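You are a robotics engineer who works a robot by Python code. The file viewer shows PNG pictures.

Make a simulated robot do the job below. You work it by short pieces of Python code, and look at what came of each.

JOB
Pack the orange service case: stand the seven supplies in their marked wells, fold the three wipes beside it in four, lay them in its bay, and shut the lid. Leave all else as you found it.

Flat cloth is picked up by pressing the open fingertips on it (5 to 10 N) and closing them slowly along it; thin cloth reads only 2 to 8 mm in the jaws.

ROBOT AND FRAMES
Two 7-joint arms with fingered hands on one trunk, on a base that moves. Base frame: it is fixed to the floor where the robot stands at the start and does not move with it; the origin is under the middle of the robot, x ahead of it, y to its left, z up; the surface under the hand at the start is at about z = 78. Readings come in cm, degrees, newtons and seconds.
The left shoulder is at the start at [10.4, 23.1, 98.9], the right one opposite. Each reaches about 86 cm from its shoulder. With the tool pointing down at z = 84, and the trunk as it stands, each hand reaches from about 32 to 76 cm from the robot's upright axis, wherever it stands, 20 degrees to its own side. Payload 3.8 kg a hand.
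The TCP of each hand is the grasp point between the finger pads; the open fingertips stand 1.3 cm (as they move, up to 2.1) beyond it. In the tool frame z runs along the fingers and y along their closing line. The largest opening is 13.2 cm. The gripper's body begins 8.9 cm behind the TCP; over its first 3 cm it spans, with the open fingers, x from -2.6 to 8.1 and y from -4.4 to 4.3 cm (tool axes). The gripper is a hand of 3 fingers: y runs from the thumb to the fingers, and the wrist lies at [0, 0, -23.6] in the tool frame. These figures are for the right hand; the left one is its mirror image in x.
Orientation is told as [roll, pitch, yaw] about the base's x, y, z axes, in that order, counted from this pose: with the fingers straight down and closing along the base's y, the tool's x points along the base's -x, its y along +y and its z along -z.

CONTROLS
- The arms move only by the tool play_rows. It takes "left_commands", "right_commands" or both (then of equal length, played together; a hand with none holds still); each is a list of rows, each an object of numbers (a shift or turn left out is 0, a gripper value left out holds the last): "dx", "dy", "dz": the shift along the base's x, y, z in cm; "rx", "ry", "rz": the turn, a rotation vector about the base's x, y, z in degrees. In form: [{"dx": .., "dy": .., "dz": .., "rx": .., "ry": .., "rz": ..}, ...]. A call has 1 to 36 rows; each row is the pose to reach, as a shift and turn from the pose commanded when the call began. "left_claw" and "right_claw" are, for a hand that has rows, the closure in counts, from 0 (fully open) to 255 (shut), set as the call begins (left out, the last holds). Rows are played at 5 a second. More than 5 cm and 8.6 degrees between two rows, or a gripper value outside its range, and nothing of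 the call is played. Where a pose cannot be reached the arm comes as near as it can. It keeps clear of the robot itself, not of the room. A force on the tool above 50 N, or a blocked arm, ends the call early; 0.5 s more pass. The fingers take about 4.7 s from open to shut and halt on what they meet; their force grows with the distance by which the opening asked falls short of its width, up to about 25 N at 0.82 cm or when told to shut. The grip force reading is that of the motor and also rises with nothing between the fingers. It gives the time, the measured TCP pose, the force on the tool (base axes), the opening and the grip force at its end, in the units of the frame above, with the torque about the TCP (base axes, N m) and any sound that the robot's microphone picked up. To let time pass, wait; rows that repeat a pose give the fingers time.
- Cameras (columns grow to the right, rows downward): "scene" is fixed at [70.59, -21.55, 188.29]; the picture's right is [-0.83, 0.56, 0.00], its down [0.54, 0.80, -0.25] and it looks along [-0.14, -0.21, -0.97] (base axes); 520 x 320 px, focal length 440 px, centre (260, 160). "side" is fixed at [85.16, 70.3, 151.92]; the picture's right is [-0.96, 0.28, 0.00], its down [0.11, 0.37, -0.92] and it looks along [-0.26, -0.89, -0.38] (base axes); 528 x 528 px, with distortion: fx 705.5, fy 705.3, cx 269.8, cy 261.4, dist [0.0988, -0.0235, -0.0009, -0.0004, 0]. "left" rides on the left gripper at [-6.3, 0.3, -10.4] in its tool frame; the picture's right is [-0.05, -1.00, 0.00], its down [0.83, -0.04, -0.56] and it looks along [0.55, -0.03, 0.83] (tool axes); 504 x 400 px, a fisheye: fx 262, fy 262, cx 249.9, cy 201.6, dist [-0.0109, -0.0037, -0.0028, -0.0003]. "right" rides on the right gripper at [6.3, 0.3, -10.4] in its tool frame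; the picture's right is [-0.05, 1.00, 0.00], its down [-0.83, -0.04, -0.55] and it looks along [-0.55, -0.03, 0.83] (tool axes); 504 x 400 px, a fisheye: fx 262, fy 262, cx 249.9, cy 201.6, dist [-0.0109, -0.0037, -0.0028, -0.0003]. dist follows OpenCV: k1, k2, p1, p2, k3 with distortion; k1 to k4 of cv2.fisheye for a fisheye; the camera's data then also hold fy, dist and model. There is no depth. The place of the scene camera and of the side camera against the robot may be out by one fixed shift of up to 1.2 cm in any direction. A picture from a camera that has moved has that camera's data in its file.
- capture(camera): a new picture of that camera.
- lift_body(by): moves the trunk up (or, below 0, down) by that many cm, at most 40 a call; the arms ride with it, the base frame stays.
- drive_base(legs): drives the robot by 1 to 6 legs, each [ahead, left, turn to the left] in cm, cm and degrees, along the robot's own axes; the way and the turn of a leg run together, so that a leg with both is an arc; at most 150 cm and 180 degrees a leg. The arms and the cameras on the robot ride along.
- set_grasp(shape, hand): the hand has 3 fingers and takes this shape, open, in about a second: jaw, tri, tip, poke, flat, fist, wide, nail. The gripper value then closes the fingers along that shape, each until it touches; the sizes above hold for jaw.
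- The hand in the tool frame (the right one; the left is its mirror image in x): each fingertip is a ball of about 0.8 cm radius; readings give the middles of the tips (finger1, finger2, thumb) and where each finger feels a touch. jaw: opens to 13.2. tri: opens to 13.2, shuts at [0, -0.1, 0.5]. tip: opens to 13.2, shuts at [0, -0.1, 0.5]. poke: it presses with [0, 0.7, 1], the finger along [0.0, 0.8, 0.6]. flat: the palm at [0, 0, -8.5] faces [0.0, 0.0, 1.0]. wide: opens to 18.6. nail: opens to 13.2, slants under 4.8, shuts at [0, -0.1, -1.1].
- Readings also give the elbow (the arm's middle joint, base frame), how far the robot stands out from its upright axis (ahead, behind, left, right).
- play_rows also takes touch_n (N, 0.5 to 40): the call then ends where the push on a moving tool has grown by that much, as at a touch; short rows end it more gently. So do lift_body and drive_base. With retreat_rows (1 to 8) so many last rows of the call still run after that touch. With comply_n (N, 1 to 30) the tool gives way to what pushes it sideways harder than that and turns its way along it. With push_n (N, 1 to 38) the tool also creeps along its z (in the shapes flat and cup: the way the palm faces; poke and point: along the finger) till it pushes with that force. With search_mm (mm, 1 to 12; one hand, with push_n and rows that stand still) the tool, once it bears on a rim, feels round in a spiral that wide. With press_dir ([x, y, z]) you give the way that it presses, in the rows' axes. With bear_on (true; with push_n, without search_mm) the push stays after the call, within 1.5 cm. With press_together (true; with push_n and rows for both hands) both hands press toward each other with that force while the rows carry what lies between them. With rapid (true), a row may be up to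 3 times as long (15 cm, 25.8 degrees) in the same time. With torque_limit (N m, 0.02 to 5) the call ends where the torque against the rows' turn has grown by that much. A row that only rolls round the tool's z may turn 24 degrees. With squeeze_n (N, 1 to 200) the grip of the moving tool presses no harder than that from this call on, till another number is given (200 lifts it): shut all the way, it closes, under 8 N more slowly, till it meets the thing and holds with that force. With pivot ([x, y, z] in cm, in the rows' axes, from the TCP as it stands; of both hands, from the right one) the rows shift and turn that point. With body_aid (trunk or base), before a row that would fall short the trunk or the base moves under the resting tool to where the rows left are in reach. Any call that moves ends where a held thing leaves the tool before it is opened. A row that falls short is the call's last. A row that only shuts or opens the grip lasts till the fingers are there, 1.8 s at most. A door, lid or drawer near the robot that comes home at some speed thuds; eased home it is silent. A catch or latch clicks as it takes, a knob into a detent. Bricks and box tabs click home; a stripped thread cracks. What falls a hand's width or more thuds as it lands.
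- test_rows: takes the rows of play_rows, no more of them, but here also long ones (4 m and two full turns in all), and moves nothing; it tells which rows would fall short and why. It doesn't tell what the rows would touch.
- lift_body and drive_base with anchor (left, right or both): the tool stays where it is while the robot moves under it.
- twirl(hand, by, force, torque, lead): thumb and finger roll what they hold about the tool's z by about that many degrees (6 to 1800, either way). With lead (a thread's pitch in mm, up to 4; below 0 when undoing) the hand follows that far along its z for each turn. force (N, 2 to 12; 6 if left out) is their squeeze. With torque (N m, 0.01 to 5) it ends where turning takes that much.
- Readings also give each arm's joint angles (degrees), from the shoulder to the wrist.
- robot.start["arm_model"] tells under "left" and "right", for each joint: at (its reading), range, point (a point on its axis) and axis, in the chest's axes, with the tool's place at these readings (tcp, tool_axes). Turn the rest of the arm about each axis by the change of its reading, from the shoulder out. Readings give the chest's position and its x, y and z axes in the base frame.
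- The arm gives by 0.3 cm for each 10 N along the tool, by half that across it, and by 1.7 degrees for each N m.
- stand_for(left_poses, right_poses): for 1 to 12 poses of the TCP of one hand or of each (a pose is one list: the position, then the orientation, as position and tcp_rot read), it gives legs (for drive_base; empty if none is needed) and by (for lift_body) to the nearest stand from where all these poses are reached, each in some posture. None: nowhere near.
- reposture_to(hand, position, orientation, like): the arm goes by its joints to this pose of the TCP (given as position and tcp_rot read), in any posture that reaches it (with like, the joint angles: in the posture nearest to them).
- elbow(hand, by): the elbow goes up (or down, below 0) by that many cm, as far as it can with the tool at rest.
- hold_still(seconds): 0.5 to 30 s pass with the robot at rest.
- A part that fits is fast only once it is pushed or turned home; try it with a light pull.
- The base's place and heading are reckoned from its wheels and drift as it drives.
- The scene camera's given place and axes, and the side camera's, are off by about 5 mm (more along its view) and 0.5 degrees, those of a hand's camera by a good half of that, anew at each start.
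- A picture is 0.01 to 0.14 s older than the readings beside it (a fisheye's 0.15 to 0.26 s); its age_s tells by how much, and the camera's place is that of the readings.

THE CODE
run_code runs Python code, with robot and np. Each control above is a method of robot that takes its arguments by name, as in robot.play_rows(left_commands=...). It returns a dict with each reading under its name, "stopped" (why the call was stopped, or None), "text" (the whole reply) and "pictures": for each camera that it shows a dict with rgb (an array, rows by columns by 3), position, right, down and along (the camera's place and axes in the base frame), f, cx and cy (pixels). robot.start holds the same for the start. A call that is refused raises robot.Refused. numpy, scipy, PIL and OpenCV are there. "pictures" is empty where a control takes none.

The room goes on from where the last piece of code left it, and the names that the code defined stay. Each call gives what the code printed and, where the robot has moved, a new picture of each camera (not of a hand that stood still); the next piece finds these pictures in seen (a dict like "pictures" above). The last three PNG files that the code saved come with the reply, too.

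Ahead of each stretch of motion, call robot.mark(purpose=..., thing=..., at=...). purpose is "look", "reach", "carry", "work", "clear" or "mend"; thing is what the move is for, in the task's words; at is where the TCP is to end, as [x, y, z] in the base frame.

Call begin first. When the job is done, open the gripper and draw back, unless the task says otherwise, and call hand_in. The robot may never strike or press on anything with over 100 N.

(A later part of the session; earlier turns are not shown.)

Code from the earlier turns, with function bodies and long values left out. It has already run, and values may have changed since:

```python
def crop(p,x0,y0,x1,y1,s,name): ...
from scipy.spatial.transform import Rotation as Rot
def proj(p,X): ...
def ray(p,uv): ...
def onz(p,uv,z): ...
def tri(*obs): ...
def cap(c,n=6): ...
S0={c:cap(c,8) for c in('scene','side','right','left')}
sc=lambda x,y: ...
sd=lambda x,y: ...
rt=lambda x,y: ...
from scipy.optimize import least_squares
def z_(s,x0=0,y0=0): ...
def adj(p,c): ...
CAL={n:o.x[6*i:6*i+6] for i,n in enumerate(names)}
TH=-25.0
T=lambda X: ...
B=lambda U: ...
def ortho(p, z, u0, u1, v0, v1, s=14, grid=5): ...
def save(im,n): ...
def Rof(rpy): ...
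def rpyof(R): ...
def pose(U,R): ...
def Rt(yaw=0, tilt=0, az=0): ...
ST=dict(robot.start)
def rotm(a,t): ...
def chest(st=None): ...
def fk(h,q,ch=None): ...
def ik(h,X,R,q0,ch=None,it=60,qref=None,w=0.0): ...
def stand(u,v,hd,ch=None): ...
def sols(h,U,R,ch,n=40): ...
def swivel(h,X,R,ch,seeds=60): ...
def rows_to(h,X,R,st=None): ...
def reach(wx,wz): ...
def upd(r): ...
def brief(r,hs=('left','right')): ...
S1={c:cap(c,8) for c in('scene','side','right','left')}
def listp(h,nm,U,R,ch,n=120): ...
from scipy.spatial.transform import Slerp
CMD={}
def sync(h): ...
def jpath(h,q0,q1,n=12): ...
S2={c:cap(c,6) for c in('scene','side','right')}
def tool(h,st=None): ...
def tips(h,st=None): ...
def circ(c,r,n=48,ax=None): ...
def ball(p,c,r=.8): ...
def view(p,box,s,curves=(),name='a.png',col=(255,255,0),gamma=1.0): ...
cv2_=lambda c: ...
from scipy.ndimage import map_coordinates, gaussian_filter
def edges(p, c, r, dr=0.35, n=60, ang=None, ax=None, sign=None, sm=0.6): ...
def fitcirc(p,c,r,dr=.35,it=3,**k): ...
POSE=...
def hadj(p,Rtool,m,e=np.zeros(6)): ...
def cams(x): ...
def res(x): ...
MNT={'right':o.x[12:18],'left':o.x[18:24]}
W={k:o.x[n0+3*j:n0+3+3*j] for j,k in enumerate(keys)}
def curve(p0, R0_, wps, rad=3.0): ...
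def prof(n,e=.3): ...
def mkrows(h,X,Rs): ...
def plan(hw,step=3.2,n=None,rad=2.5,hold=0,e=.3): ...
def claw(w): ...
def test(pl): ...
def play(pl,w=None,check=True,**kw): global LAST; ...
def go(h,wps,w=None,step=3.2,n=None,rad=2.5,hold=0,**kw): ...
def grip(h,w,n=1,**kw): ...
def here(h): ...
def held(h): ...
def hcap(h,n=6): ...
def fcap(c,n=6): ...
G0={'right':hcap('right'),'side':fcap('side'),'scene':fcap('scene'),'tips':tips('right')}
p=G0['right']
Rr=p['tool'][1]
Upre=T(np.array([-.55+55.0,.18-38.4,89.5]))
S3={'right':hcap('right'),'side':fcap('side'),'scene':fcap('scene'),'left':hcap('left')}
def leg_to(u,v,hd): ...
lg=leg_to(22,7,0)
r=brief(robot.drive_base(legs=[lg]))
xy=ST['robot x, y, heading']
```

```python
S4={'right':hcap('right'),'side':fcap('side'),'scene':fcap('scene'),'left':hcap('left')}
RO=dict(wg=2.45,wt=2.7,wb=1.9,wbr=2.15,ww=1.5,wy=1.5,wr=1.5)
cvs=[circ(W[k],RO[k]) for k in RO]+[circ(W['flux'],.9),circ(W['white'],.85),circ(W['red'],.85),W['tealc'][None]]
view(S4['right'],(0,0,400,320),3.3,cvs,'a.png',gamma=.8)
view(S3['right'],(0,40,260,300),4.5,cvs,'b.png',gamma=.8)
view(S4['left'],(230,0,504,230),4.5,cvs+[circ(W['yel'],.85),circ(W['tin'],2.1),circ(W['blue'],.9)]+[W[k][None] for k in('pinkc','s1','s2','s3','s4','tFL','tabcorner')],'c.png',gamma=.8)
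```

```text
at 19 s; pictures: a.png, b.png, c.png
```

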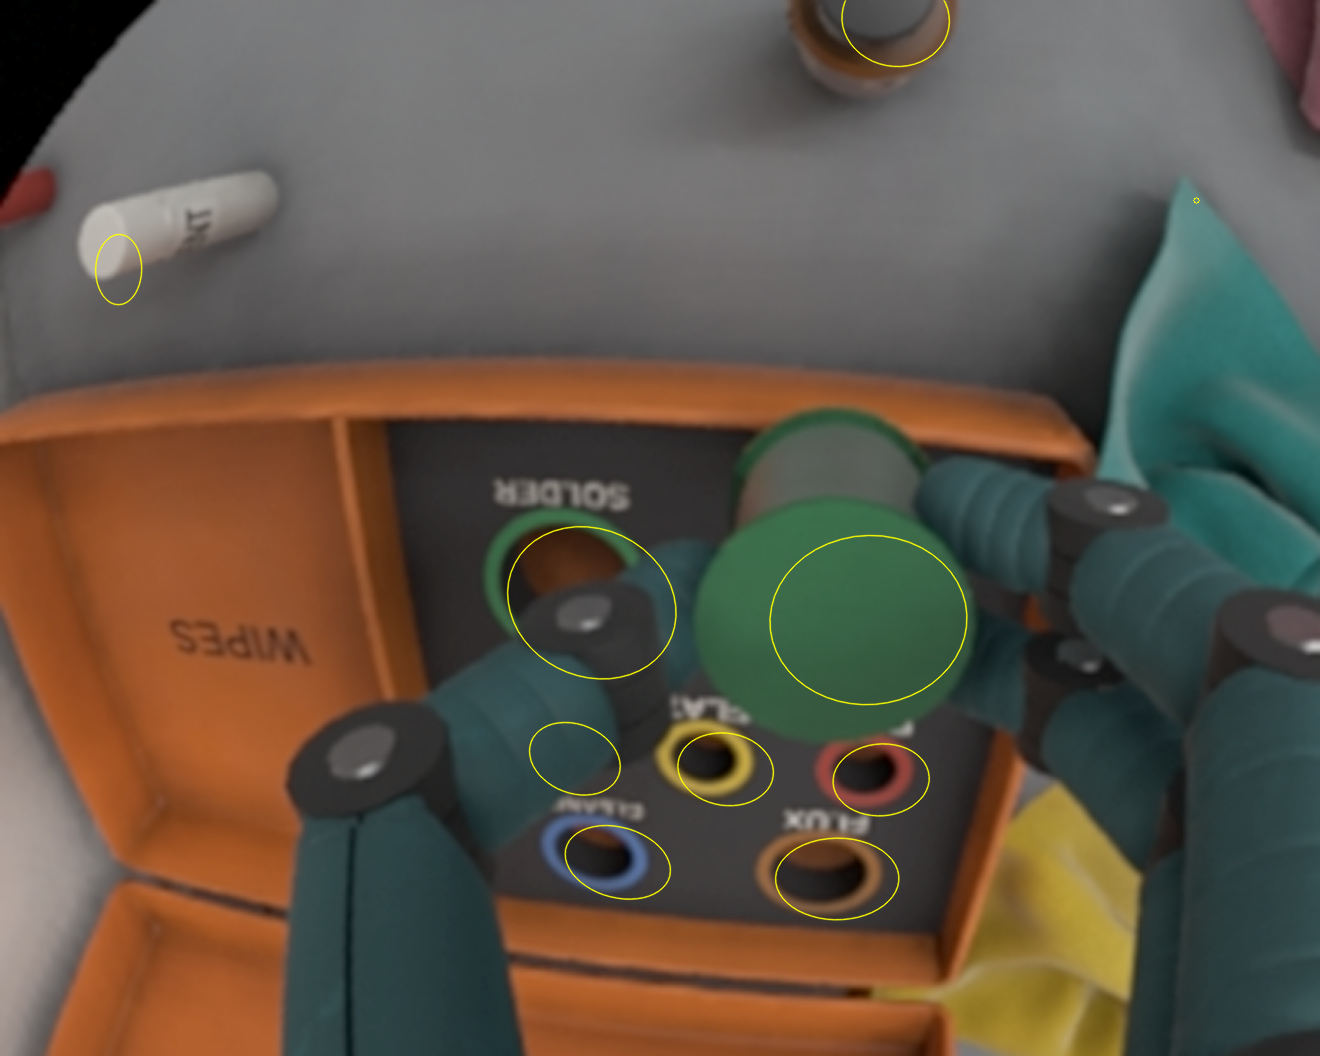

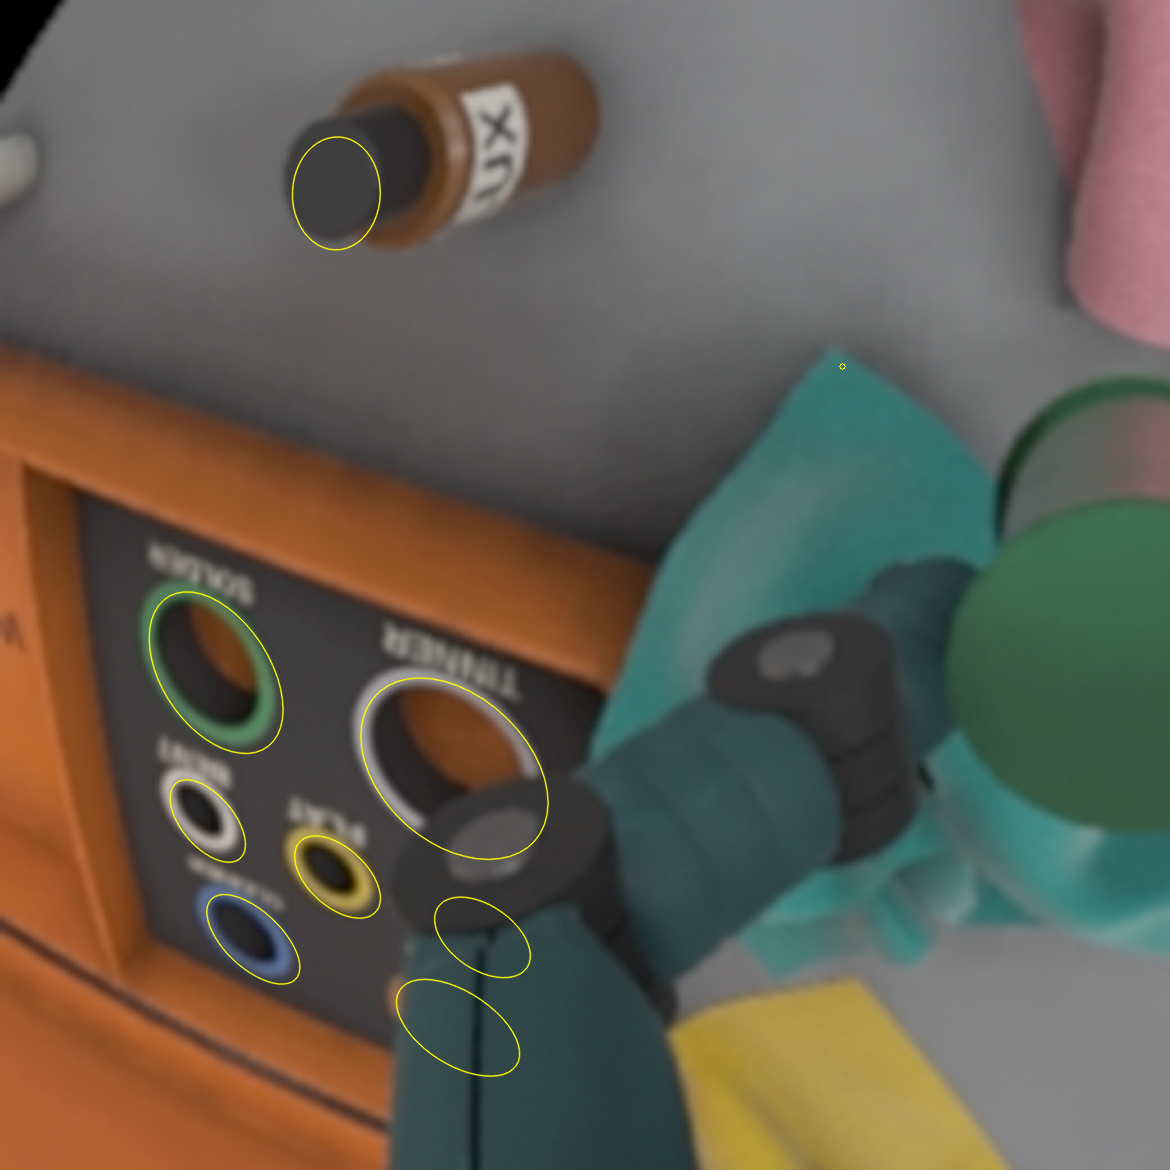

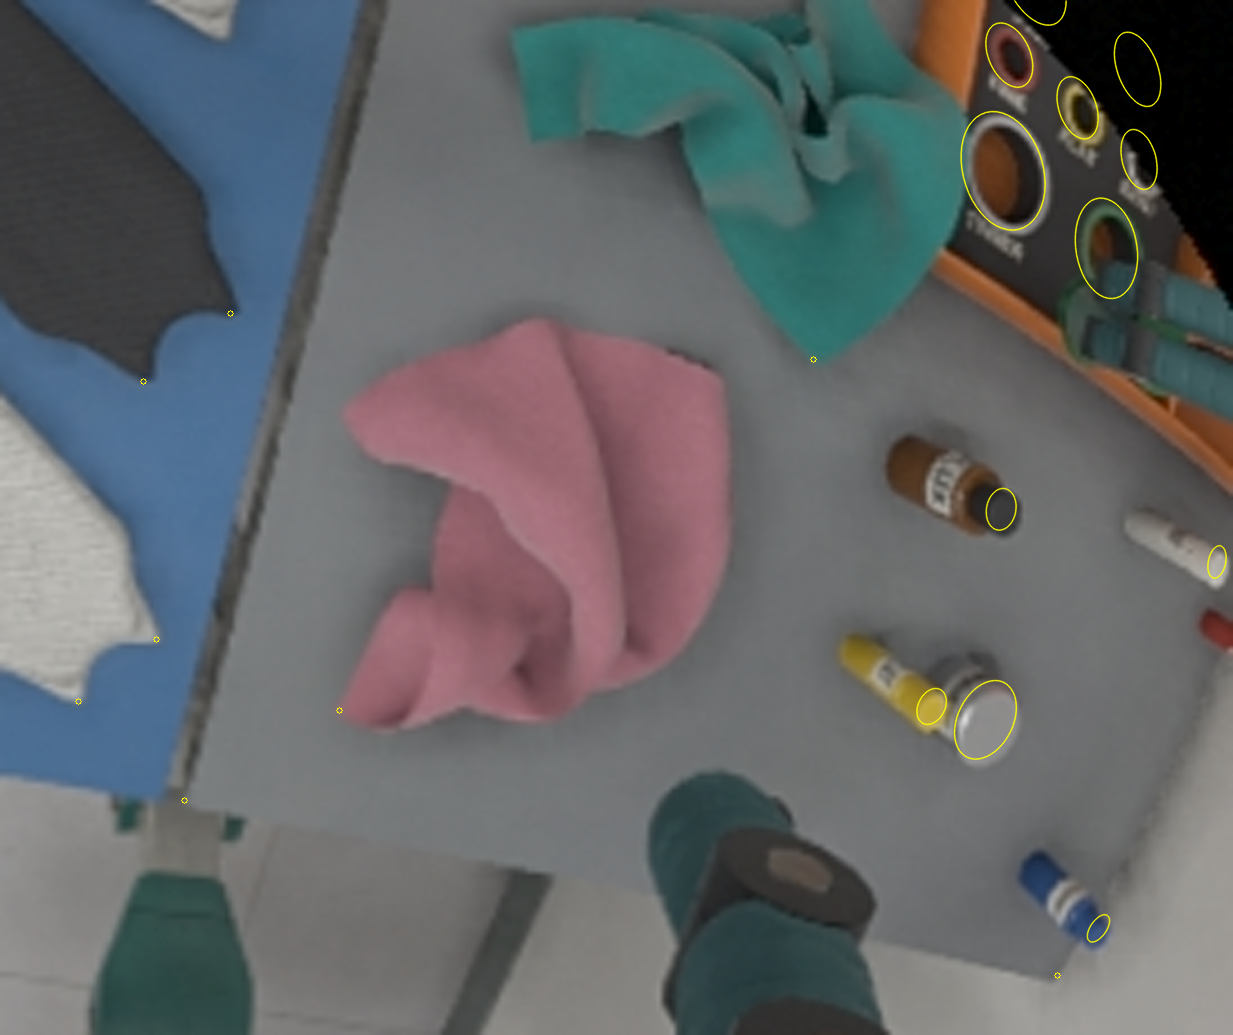

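```python
RCOL=dict(wg=(70,125,80),wt=(160,158,160),wb=(75,100,150),wbr=(150,100,65),ww=(200,195,190),wy=(190,160,65),wr=(150,60,58))
RM={k:v-.25 for k,v in RO.items()}
def ridge(p,c,r,col,dr=.5,n=48):
    im=p['rgb'].astype(float);rs=np.linspace(r-dr,r+dr,31);out=[];col=np.array(col,float)
    for t in np.linspace(0,2*np.pi,n,endpoint=False):
        d=B([np.cos(t),np.sin(t),0]);X=np.array(c)+np.outer(rs,d);uv=proj(p,X)
        if uv.min()<1 or uv[:,0].max()>im.shape[1]-2 or uv[:,1].max()>im.shape[0]-2: continue
        v=np.stack([map_coordinates(im[...,k],[uv[:,1],uv[:,0]],order=3,prefilter=False) for k in range(3)],1)
        bg=np.array([55,52,54.]);ax=col-bg;s=(v-bg)@ax/(ax@ax);off=np.linalg.norm(v-bg-np.outer(s,ax),axis=1)
        i=np.argmax(s-off/60)
        if s[i]<.5 or off[i]>24 or s[-1]>.55*s[i] or s[0]>.75*s[i]: continue
        wg=np.clip(s-.65*s[i],0,None);out.append(proj(p,np.array(c)+d*(wg@rs/wg.sum()))[0])
    return np.array(out).reshape(-1,2)
def rays(p,uv): return np.array([ray(p,x) for x in uv]).reshape(-1,3)
WC=np.mean([W[k] for k in RO],0)
def wellpos(k,x):
    return Rot.from_euler('z',x[3],degrees=True).as_matrix()@(WP[k]-WC)+WC+B(x[:3])
WP={k:np.r_[W[k][:2],WC[2]] for k in RO}
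def fitwells(p,x0,ks=None,it=3,verbose=True):
    x=np.array(x0,float);ks=ks or list(RO)
    for i in range(it):
        E={k:ridge(p,wellpos(k,x),RM[k],RCOL[k]) for k in ks};E={k:v for k,v in E.items() if len(v)>5};D={k:rays(p,v) for k,v in E.items()}
        def f(y):
            r=[]
            for k,d in D.items():
                c=wellpos(k,y);X=p['position']+d*((c[2]-p['position'][2])/d[:,2])[:,None];r+=list(np.linalg.norm(X-c,axis=1)-RM[k])
            return np.r_[r,(y-x0)*[.02,.02,.05,.03]]
        o=least_squares(f,x,loss='soft_l1',f_scale=.03);x=o.x
    if verbose:
        print('wells',x,'med res',np.median(np.abs(o.fun)).round(3))
        for k,d in D.items():
            c=wellpos(k,x);X=(p['position']+d*((c[2]-p['position'][2])/d[:,2])[:,None])[:,:2]
            q=least_squares(lambda y:np.linalg.norm(X-y[:2],axis=1)-y[2],[c[0],c[1],RM[k]],loss='soft_l1',f_scale=.03).x
            print('  ',k,len(d),T(c),'own',T(np.r_[q[:2]-c[:2],0])[:2],'r',q[2].round(2))
    return x,E
x3,E3=fitwells(S3['right'],[-.2,-.1,0,0],ks=['wg','wt','ww','wy','wb'])
x4,E4=fitwells(S4['right'],[-.5,-.5,0,0],ks=['wg','wy','wr','wb','wbr'])
xs,Es=fitwells(fcap('scene',10) and adj(S0['scene'],CAL['scene']),[0,0,0,0])
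x0_,E0=fitwells(hadj(S0['right'],POSE['r0'][2],MNT['right']),[0,0,0,0])
```

```text
wells [-0.15 -0.34 -0.1  -0.33] med res 0.023
   wg 41 [ 79.62 -31.72  79.68] own [ 0.01 -0.02] r 2.21
   wt 22 [ 79.62 -23.97  79.68] own [0.08 0.03] r 2.51
   ww 41 [ 85.25 -32.73  79.68] own [-0.04 -0.02] r 1.25
   wy 41 [ 85.27 -27.89  79.68] own [0.   0.04] r 1.26
   wb 26 [ 90.03 -31.76  79.68] own [-0.02  0.01] r 1.66
wells [-0.65 -0.57  0.23 -1.4 ] med res 0.015
   wy 44 [ 84.78 -28.12  80.02] own [-0.01 -0.02] r 1.24
   wr 41 [ 84.82 -23.26  80.02] own [0.04 0.01] r 1.24
   wb 39 [ 89.46 -32.09  80.02] own [-0.01 -0.  ] r 1.64
   wbr 28 [ 89.67 -24.35  80.02] own [-0.05  0.03] r 1.9
wells [-0.04  0.21  0.49 -0.12] med res 0.02
   wg 40 [ 79.75 -31.19  80.28] own [ 0.04 -0.02] r 2.2
   wt 44 [ 79.72 -23.44  80.28] own [ 0.07 -0.01] r 2.49
   wb 42 [ 90.16 -31.19  80.28] own [-0.01 -0.01] r 1.65
   wbr 38 [ 90.19 -23.45  80.28] own [-0.04  0.01] r 1.89
   ww 44 [ 85.38 -32.18  80.28] own [-0.02 -0.02] r 1.24
   wy 40 [ 85.39 -27.34  80.28] own [-0.02  0.02] r 1.24
   wr 37 [ 85.32 -22.47  80.28] own [0.04 0.03] r 1.24
wells [ 0.23 -0.15 -0.21 -0.13] med res 0.014
   wg 14 [ 80.01 -31.54  79.57] own [-0.06  0.  ] r 2.22
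   wt 11 [ 79.99 -23.79  79.57] own [0.04 0.01] r 2.46
   wy 11 [ 85.65 -27.69  79.57] own [-0.1   0.01] r 1.22
at 19 s; pictures: none, as the robot has not moved
```

```python
def intool(p,uv,ax,val):
    P_,R=p['tool'];o_=(p['position']-P_)@R;d=ray(p,uv)@R;return o_+d*(val-o_[ax])/d[ax]
p=S4['right']
print('thumb',intool(p,(177,186),0,.95),intool(p,(110,227),0,1.05),'f1',intool(p,(336,151),0,2.15),intool(p,(394,190),0,2.25))
p=dict(hadj(S2['right'],POSE['r2'][2],MNT['right']),tool=POSE['r2'][1:])
print('open thumb',intool(p,(97,192),0,.95),intool(p,(88,235),0,1.05),'f1',intool(p,(412,159),0,2.15),intool(p,(432,199),0,2.25))
for k,dd in(('wg',[.03,0]),('wt',[.07,0]),('wbr',[-.04,.02]),('wr',[.04,.02]),('ww',[-.03,-.02]),('wy',[-.01,.01]),('wb',[-.01,0])): WP[k]=WP[k]+B(dd+[0])
RM.update(wt=2.49,wg=2.2,wb=1.65,wbr=1.89,ww=1.24,wy=1.24,wr=1.24)
XW=np.array([-.6,-.55,.2,-.9]);U=T(wellpos('wg',XW));print(U)
R=Rt(-35);off=T(R@[.1,.15,0])
robot.mark(purpose='carry',thing='green solder spool',at=[float(x) for x in B([U[0],U[1],81.7])])
go('right',[([U[0]-off[0],U[1]-off[1],88],R),([U[0]-off[0],U[1]-off[1],84.6],R)],hold=1)
```

```text
thumb [ 0.95 -3.09 -1.49] [ 1.05 -5.   -4.25] f1 [ 2.15  3.41 -1.37] [ 2.25  4.4  -4.54]
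open thumb [ 0.95 -7.17 -1.52] [ 1.05 -5.81 -4.68] f1 [ 2.15  6.61 -2.09] [ 2.25  5.55 -5.11]
[ 79.17 -31.88  79.98]
t 21.2 stopped: None {}
  right U [ 79.19 -32.04  84.53] rpyT [ -0.2   0.  -34.7] F [-0.   0.1 -0.6] w 2.34 g 10.3 q [-51 147  50  53 -48  72 130] elb [ 50. -33. 116.]
at 21 s; pictures: scene, right, side
```

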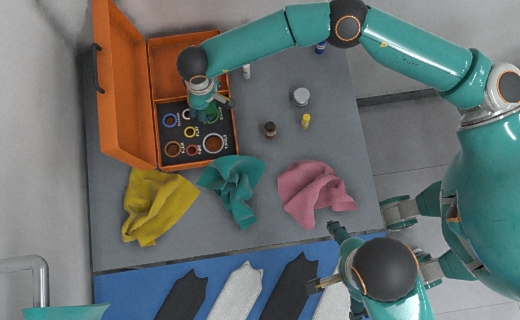

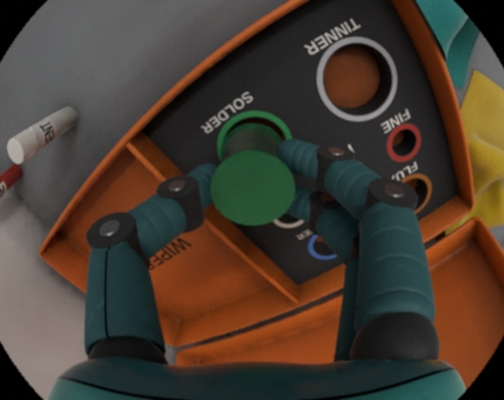

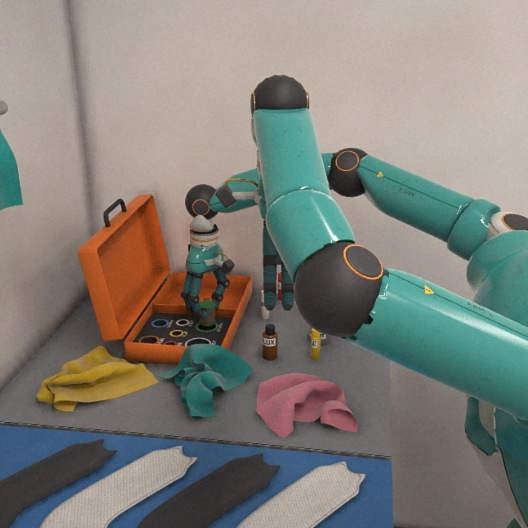

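```python
p=hcap('right');H1=p;x5,E5=fitwells(p,XW,ks=['wg','wt','wr','wb','wbr'])
P_,Rr=p['tool']
for zt in(-.6,-.9,-1.1):
    c,r_,e=fitcirc(p,np.r_[onz(p,(253,188),P_[2]-zt)],1.85,.3,sign=[1,-1,1]);print('top',zt,T(c),(c-P_)@Rr,r_,e)
ct,rt_,e=fitcirc(p,np.r_[onz(p,(253,188),P_[2]+1.0)],1.85,.3,sign=[1,-1,1])
cb=ct-[0,0,4.2];cw=wellpos('wg',x5)
view(p,(190,90,320,240),8,[circ(ct,rt_),circ(cb,rt_),circ(cw,2.45),circ(cw,1.95)],'a.png',gamma=.7)
view(S3['right'],(190,90,320,240),8,[(circ(c,rt_)-P_)@Rr@S3['right']['tool'][1].T+S3['right']['tool'][0] for c in(ct,cb)],'b.png',gamma=.7)
c=fcap('side');view(c,(170,280,260,360),10,[circ(cb-B([-.5,-.5,0]),rt_),circ(W['wg'],2.45)],'c.png',gamma=.7)
```

```text
wells [-0.5  -0.55  0.16 -0.76] med res 0.009
   wg 11 [ 79.28 -31.89  79.95] own [0.   0.01] r 2.17
   wt 42 [ 79.38 -24.14  79.95] own [ 0. -0.] r 2.5
   wr 39 [ 84.96 -23.22  79.95] own [0.   0.01] r 1.25
   wb 20 [ 89.65 -32.01  79.95] own [-0.04 -0.01] r 1.65
   wbr 17 [ 89.74 -24.24  79.95] own [-0.01  0.  ] r 1.89
top -0.6 [ 79.18 -31.99  85.13] [ 0.04  0.03 -0.6 ] 1.9669708245031068 0.026460116627333052
top -0.9 [ 79.03 -31.88  85.43] [ 0.21  0.04 -0.9 ] 1.9111686381586122 0.02525227822769638
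top -1.1 [ 78.93 -31.81  85.63] [ 0.34  0.04 -1.1 ] 1.8732679811026796 0.026199720763546153
at 21 s; pictures: a.png, b.png, c.png
```

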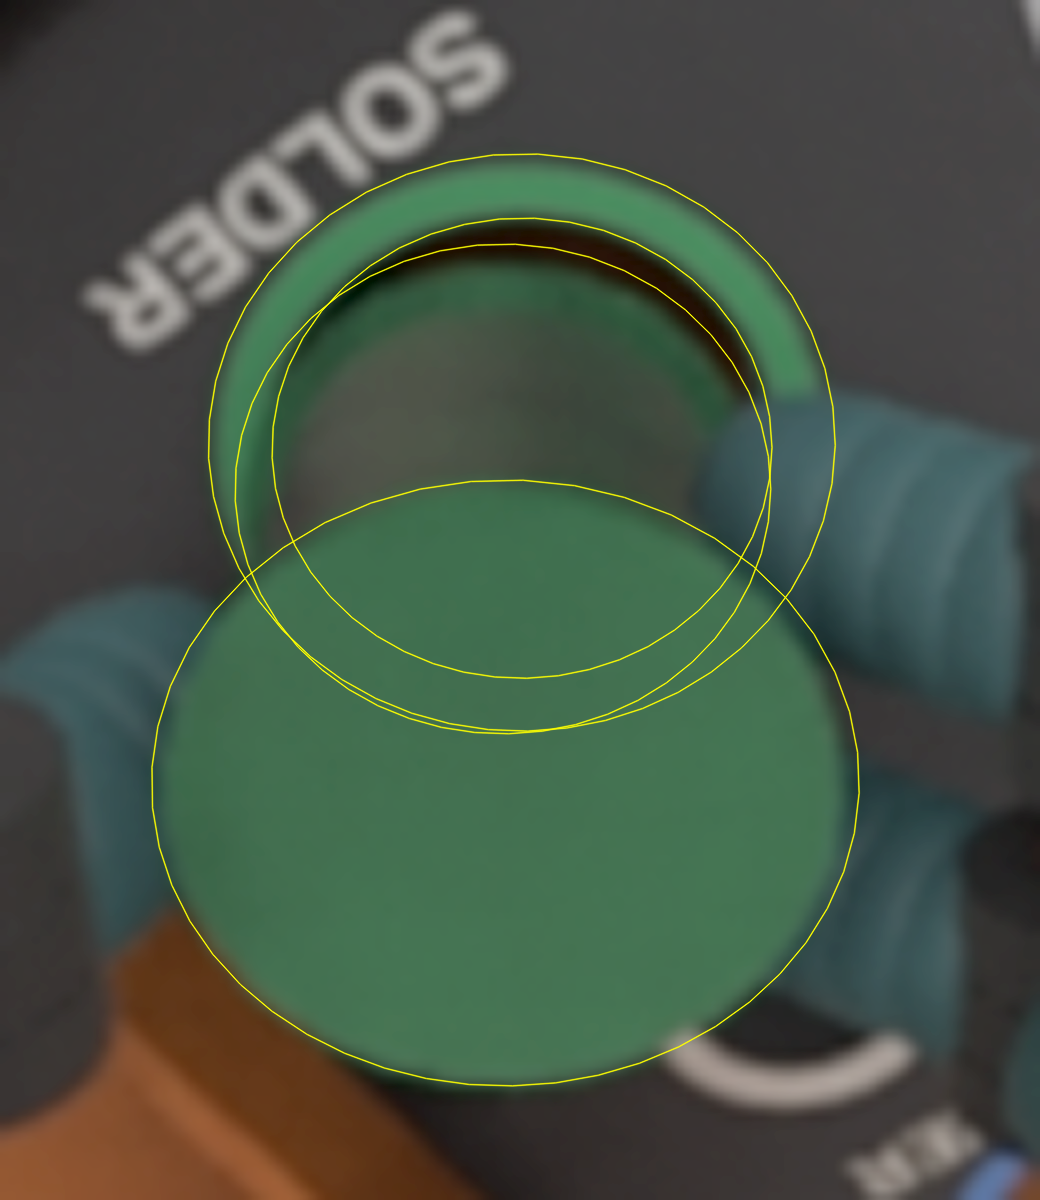

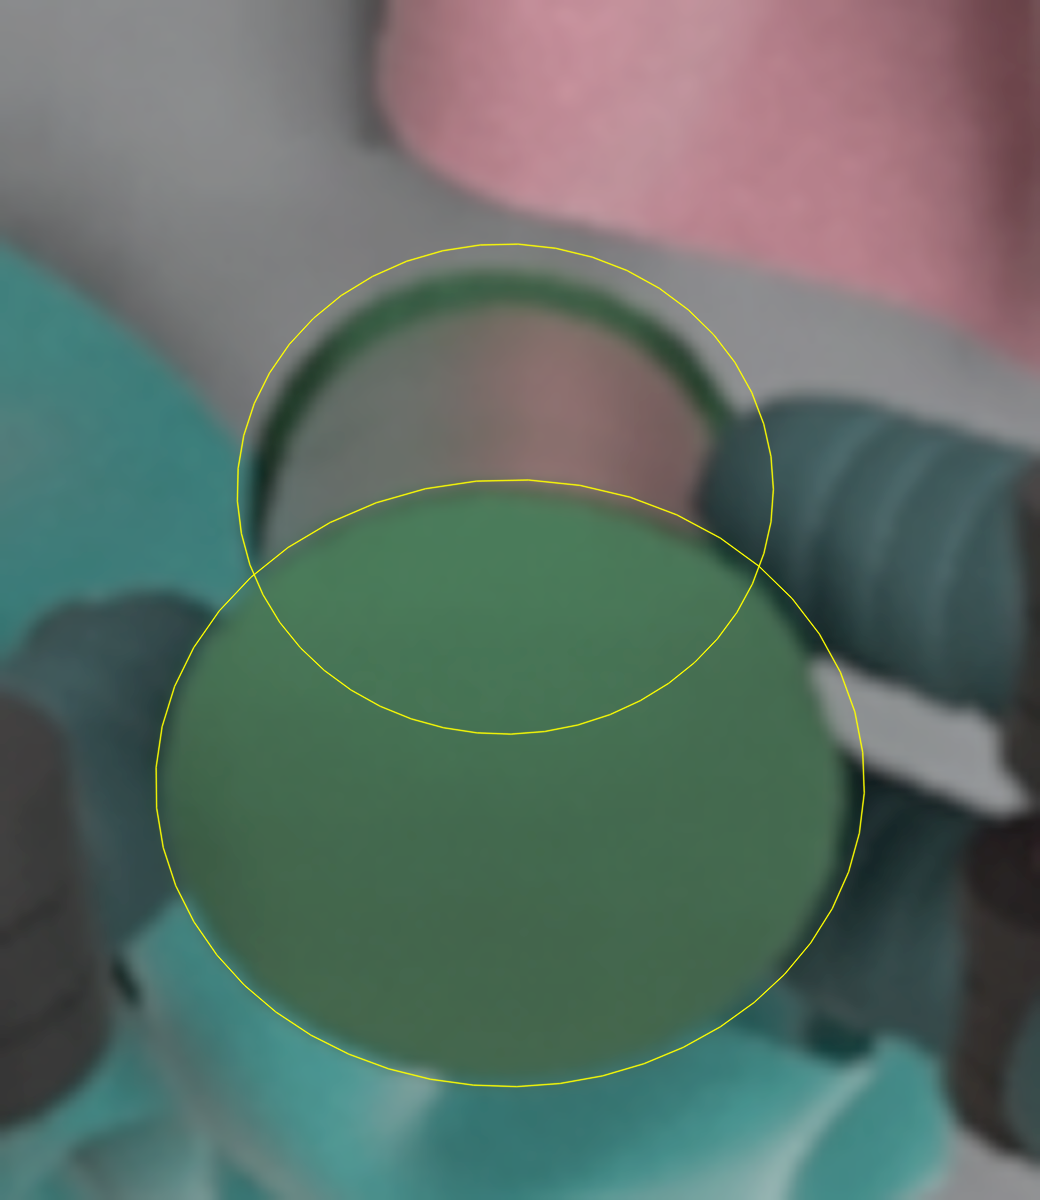

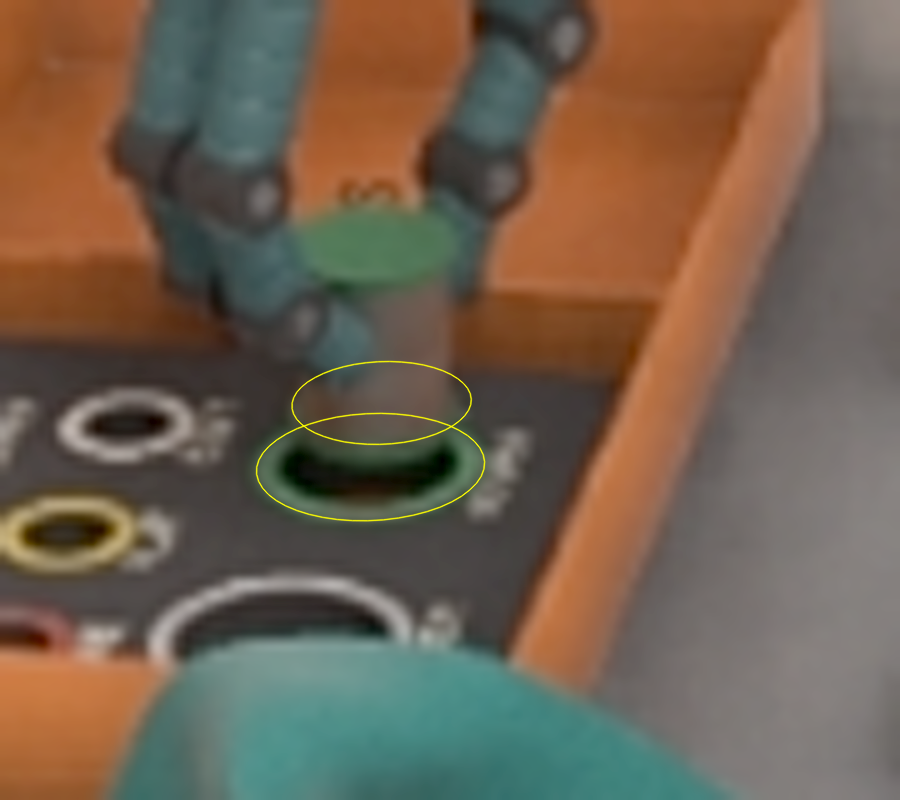

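```python
U=T(ST['right_position'])+[.25,.03,0]
U+=here('right')-T(ST['right_position'])
r=go('right',[([U[0],U[1],84.0],None),([U[0],U[1],81.0],None)],n=9,rad=.3,touch_n=3)
print(held('right'))
```

```text
t 23.5 stopped: stopped in row 9 (right hand): the force on the tool changed by as much as was asked; the commanded pose now lies on the row's line, as far along as the tool got {}
  right U [ 79.42 -32.04  81.73] rpyT [ -0.1  -0.1 -35. ] F [0.  0.1 0.3] w 2.36 g 9.9 q [-60 147  62  51 -56  72 132] elb [ 51. -33. 113.]
(array([0.03, 0.13]), np.float64(1.3868729625773202), array([[ 1.14,  2.01,  0.42],
       [-1.29,  1.87,  0.51],
       [-0.03, -2.06,  0.46]]))
at 23 s; pictures: scene, right, side
```

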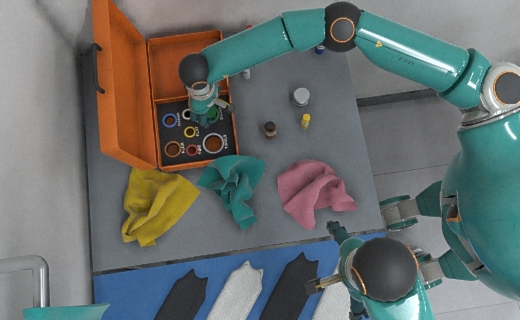

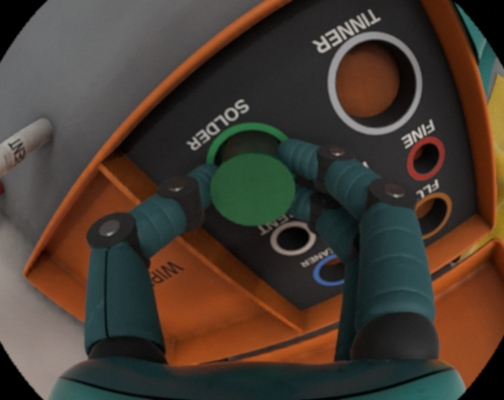

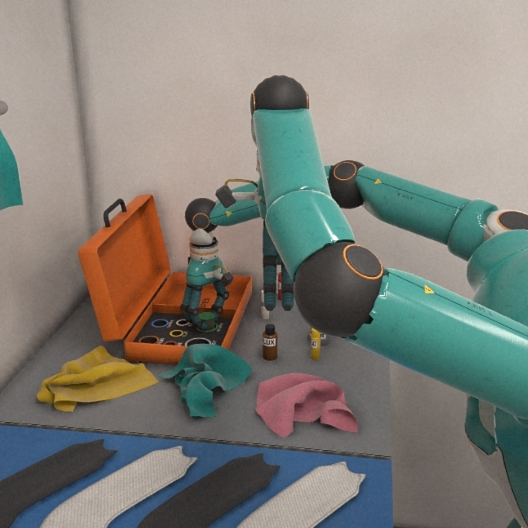

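```python
H2=hcap('right');x6,_=fitwells(H2,x5,ks=['wg','wt','wr','wb','wbr','ww'])
DR=np.array([-.45,-.4,.2])
U=here('right');Ut=T(W['tin'])+DR
robot.mark(purpose='clear',thing='green solder spool',at=[float(x) for x in B(U+[0,0,6])])
grip('right',4.2)
robot.mark(purpose='reach',thing='tinner tin',at=[float(x) for x in B(Ut)])
go('right',[(U+[0,0,6.5],None),([Ut[0]+1,Ut[1],88.5],Rt(25)),([Ut[0],Ut[1],86.5],Rt(25))],rad=2)
```

```text
wells [-0.52 -0.58  0.46 -0.71] med res 0.01
   wg 9 [ 79.26 -31.92  80.25] own [ 0.03 -0.02] r 2.22
   wt 42 [ 79.35 -24.17  80.25] own [-0.   -0.01] r 2.5
   wr 39 [ 84.94 -23.24  80.25] own [0.01 0.01] r 1.25
   wb 23 [ 89.63 -32.03  80.25] own [-0.03 -0.  ] r 1.65
   wbr 28 [ 89.71 -24.27  80.25] own [0.01 0.01] r 1.89
   ww 22 [ 84.83 -32.99  80.25] own [-0.01  0.01] r 1.24
t 24.6 stopped: None {}
  right U [ 79.43 -32.01  81.73] rpyT [ -0.1  -0.1 -35. ] F [-0.   0.1  0.3] w 4.08 g 0.0 q [-60 147  62  51 -56  72 132] elb [ 51. -33. 113.]
t 28.2 stopped: None {}
  right U [ 55.01 -32.99  86.5 ] rpyT [-0.   0.1 25.1] F [ 0.3 -0.1  0.3] w 4.11 g 0.0 q [-38  98  63 121 -81  83 102] elb [ 30. -49. 113.]
at 28 s; pictures: scene, right, side
```

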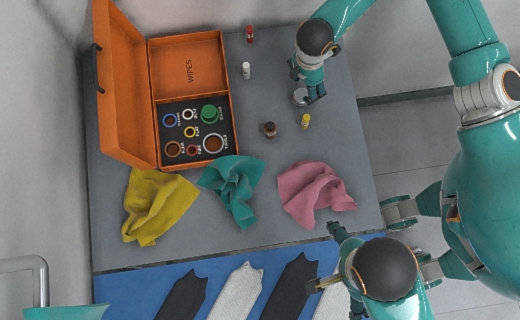

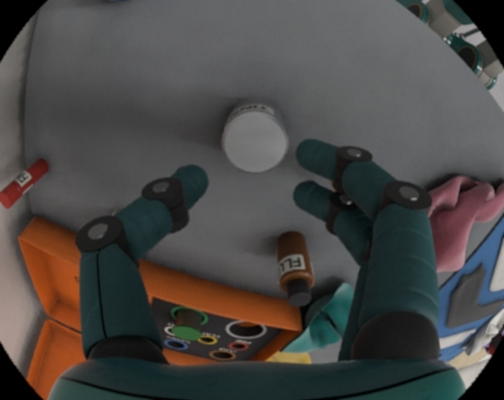

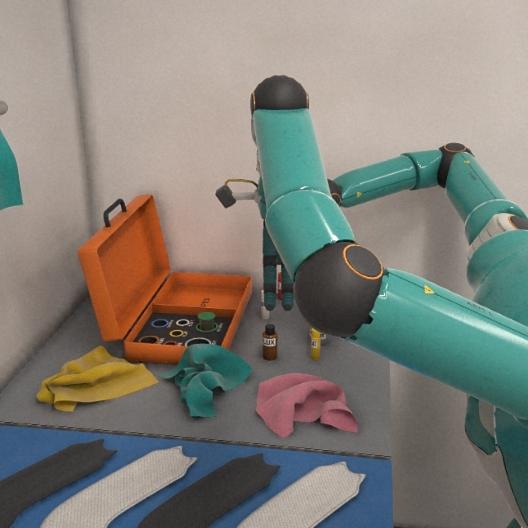

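```python
p=hcap('right');H3=p
for z in(81.2,81.5,81.8):
    c,r_,e=fitcirc(p,onz(p,(254,141),z),2.0,.35,sign=[-1,-1,-1],ang=(-110,160));print(z,T(c),r_,e)
c,r_,e=fitcirc(p,onz(p,(254,141),81.5),2.0,.35,sign=[-1,-1,-1],ang=(-110,160))
view(p,(180,80,330,200),8,[circ(c,r_),circ(np.r_[c[:2],78],r_)],'a.png',gamma=.8)
crop(S1['side'],300,310,345,365,16,'b.png')
```

```text
81.2 [ 55.01 -32.76  81.2 ] 2.013923460394612 0.018112777121121137
81.5 [ 54.78 -32.88  81.5 ] 2.0981700687931357 0.015633856564804205
81.8 [ 54.67 -32.93  81.8 ] 2.0585428290750434 0.01637602314253539
at 28 s; pictures: a.png, b.png
```

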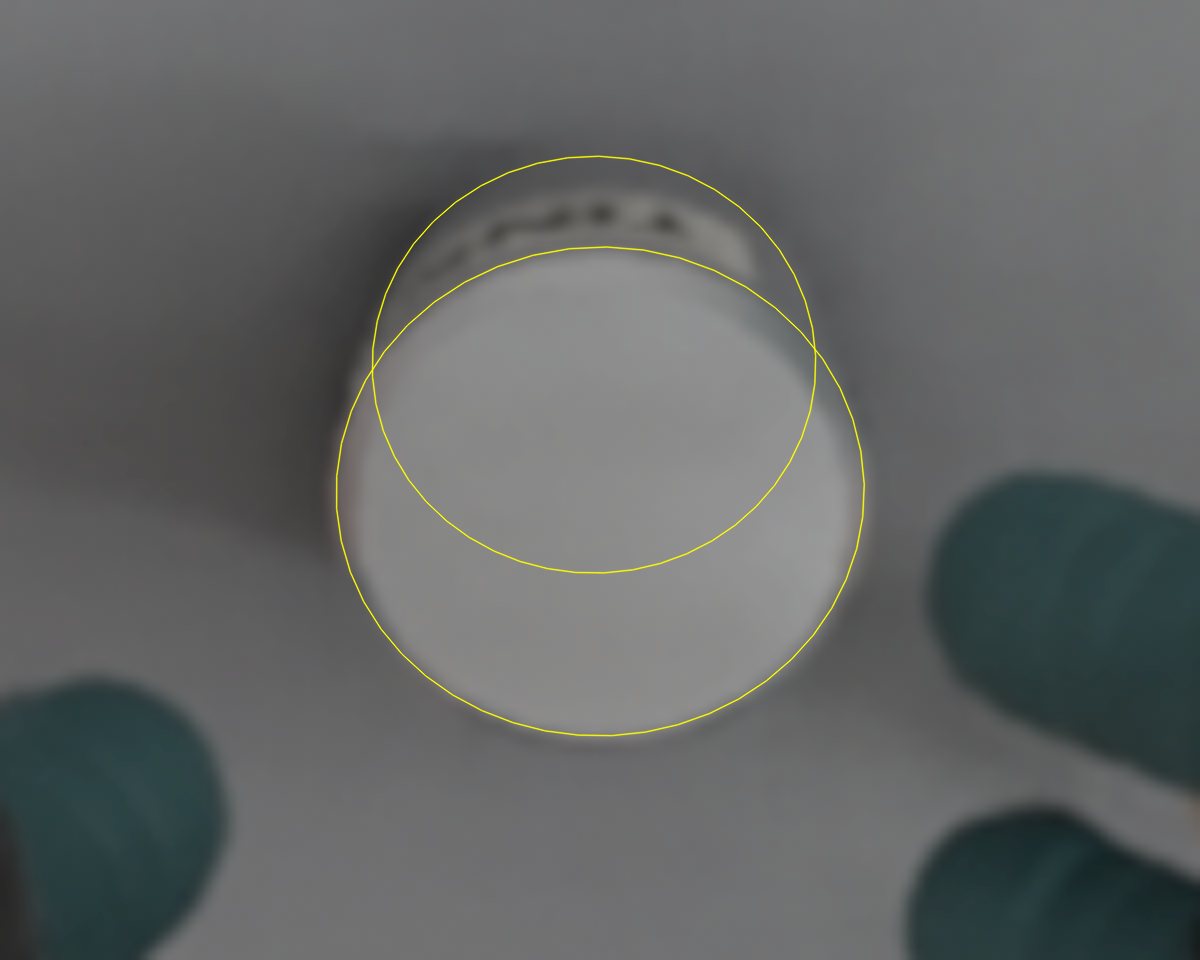

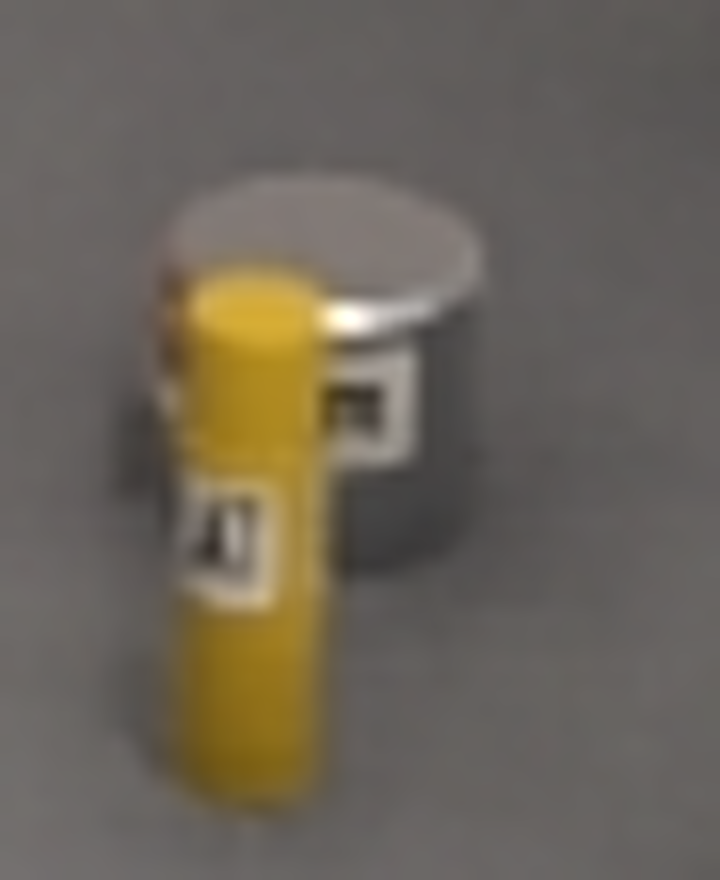

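```python
go('right',[([54.8,-32.88,81.1],None)],w=6.0,n=7)
r=grip('right',0,n=2,squeeze_n=10);print(held('right'))
G1=hcap('right');crop(G1,150,80,360,260,5,'a.png')
```

```text
t 29.9 stopped: None {}
  right U [ 54.77 -32.86  81.12] rpyT [ 0.2  0.1 25. ] F [ 0.1 -0.3  0.2] w 5.88 g 0.1 q [-41 100  54 122 -85  73 104] elb [ 31. -48. 114.]
t 31.7 stopped: None {}
  right U [ 54.77 -32.86  81.13] rpyT [ 0.2  0.  25. ] F [ 0.2 -0.1  0.3] w 3.64 g 8.5 q [-41 100  54 122 -85  73 104] elb [ 31. -48. 113.]
(array([-0.2 ,  0.05]), np.float64(1.9633578088963708), array([[ 1.21,  2.43,  0.51],
       [-1.15,  2.65,  0.53],
       [ 0.02, -2.7 ,  0.37]]))
at 32 s; pictures: scene, right, side, a.png
```

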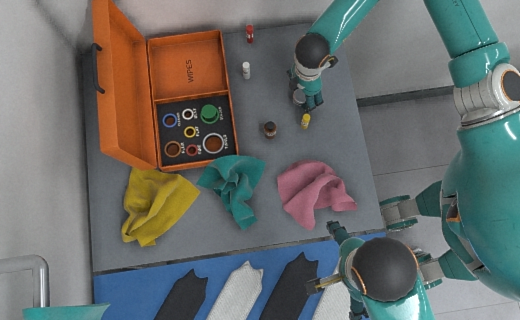

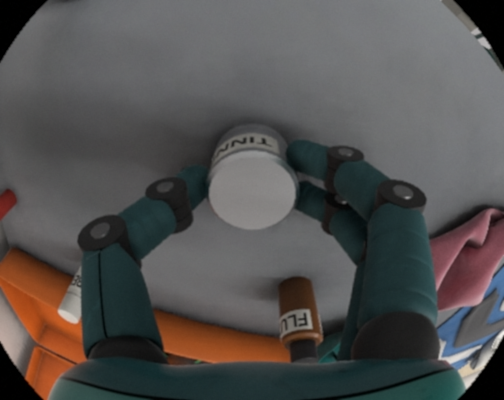

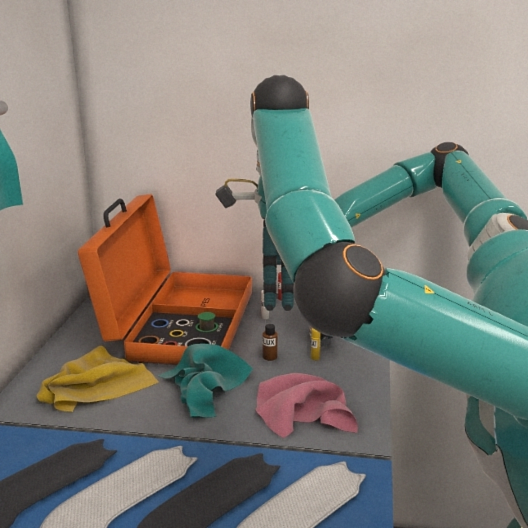

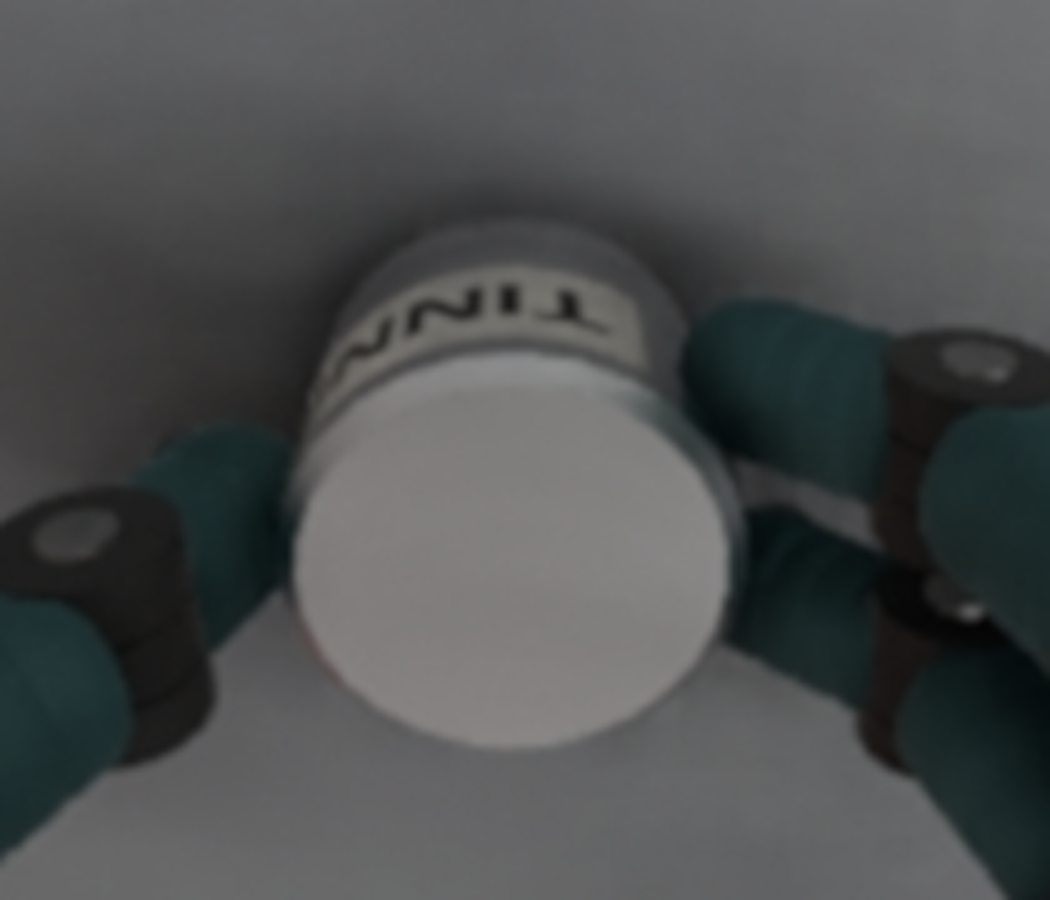

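```python
XW=np.array([-.51,-.56,.25,-.74]);Uw=T(wellpos('wt',XW));R=Rt(-55);off=T(R@[-.1,.08,0]);U=here('right');Uw=Uw-off
robot.mark(purpose='carry',thing='tinner tin',at=[float(x) for x in B([Uw[0],Uw[1],81.5])])
go('right',[([U[0],U[1],89.5],None),([Uw[0],Uw[1],89],R),([Uw[0],Uw[1],84.2],R)],hold=1,rad=2)
p=hcap('right');H4=p;x7,_=fitwells(p,XW,ks=['wt','wr','wy','ww','wb','wbr']);print(held('right'))
P_,Rr=p['tool'];cw=wellpos('wt',x7);cb=P_+Rr@[-.1,.08,3.15]
view(p,(190,90,320,240),8,[circ(cb+[0,0,3.5],2.05),circ(cb,2.05),circ(cw,2.22),circ(cw,2.72)],'a.png',gamma=.7);print(T(cb),T(cw))
```

```text
t 36.9 stopped: None {}
  right U [ 79.06 -24.17  84.22] rpyT [  0.4  -0.1 -55. ] F [-0.2  0.  -0.4] w 3.64 g 9.0 q [-67 146  89  61 -75  80 168] elb [ 51. -33. 112.]
wells [-0.45 -0.45  0.57 -0.82] med res 0.004
   wt 12 [ 79.43 -24.03  80.35] own [-0.15  0.13] r 2.31
   wb 19 [ 89.69 -31.91  80.35] own [-0.01 -0.02] r 1.66
(array([-0.2 ,  0.05]), np.float64(1.9633578088963708), array([[ 1.21,  2.43,  0.51],
       [-1.15,  2.65,  0.53],
       [ 0.02, -2.7 ,  0.37]]))
[ 79.21 -24.2   81.07] [ 79.43 -24.03  80.35]
at 37 s; pictures: scene, right, side, a.png
```

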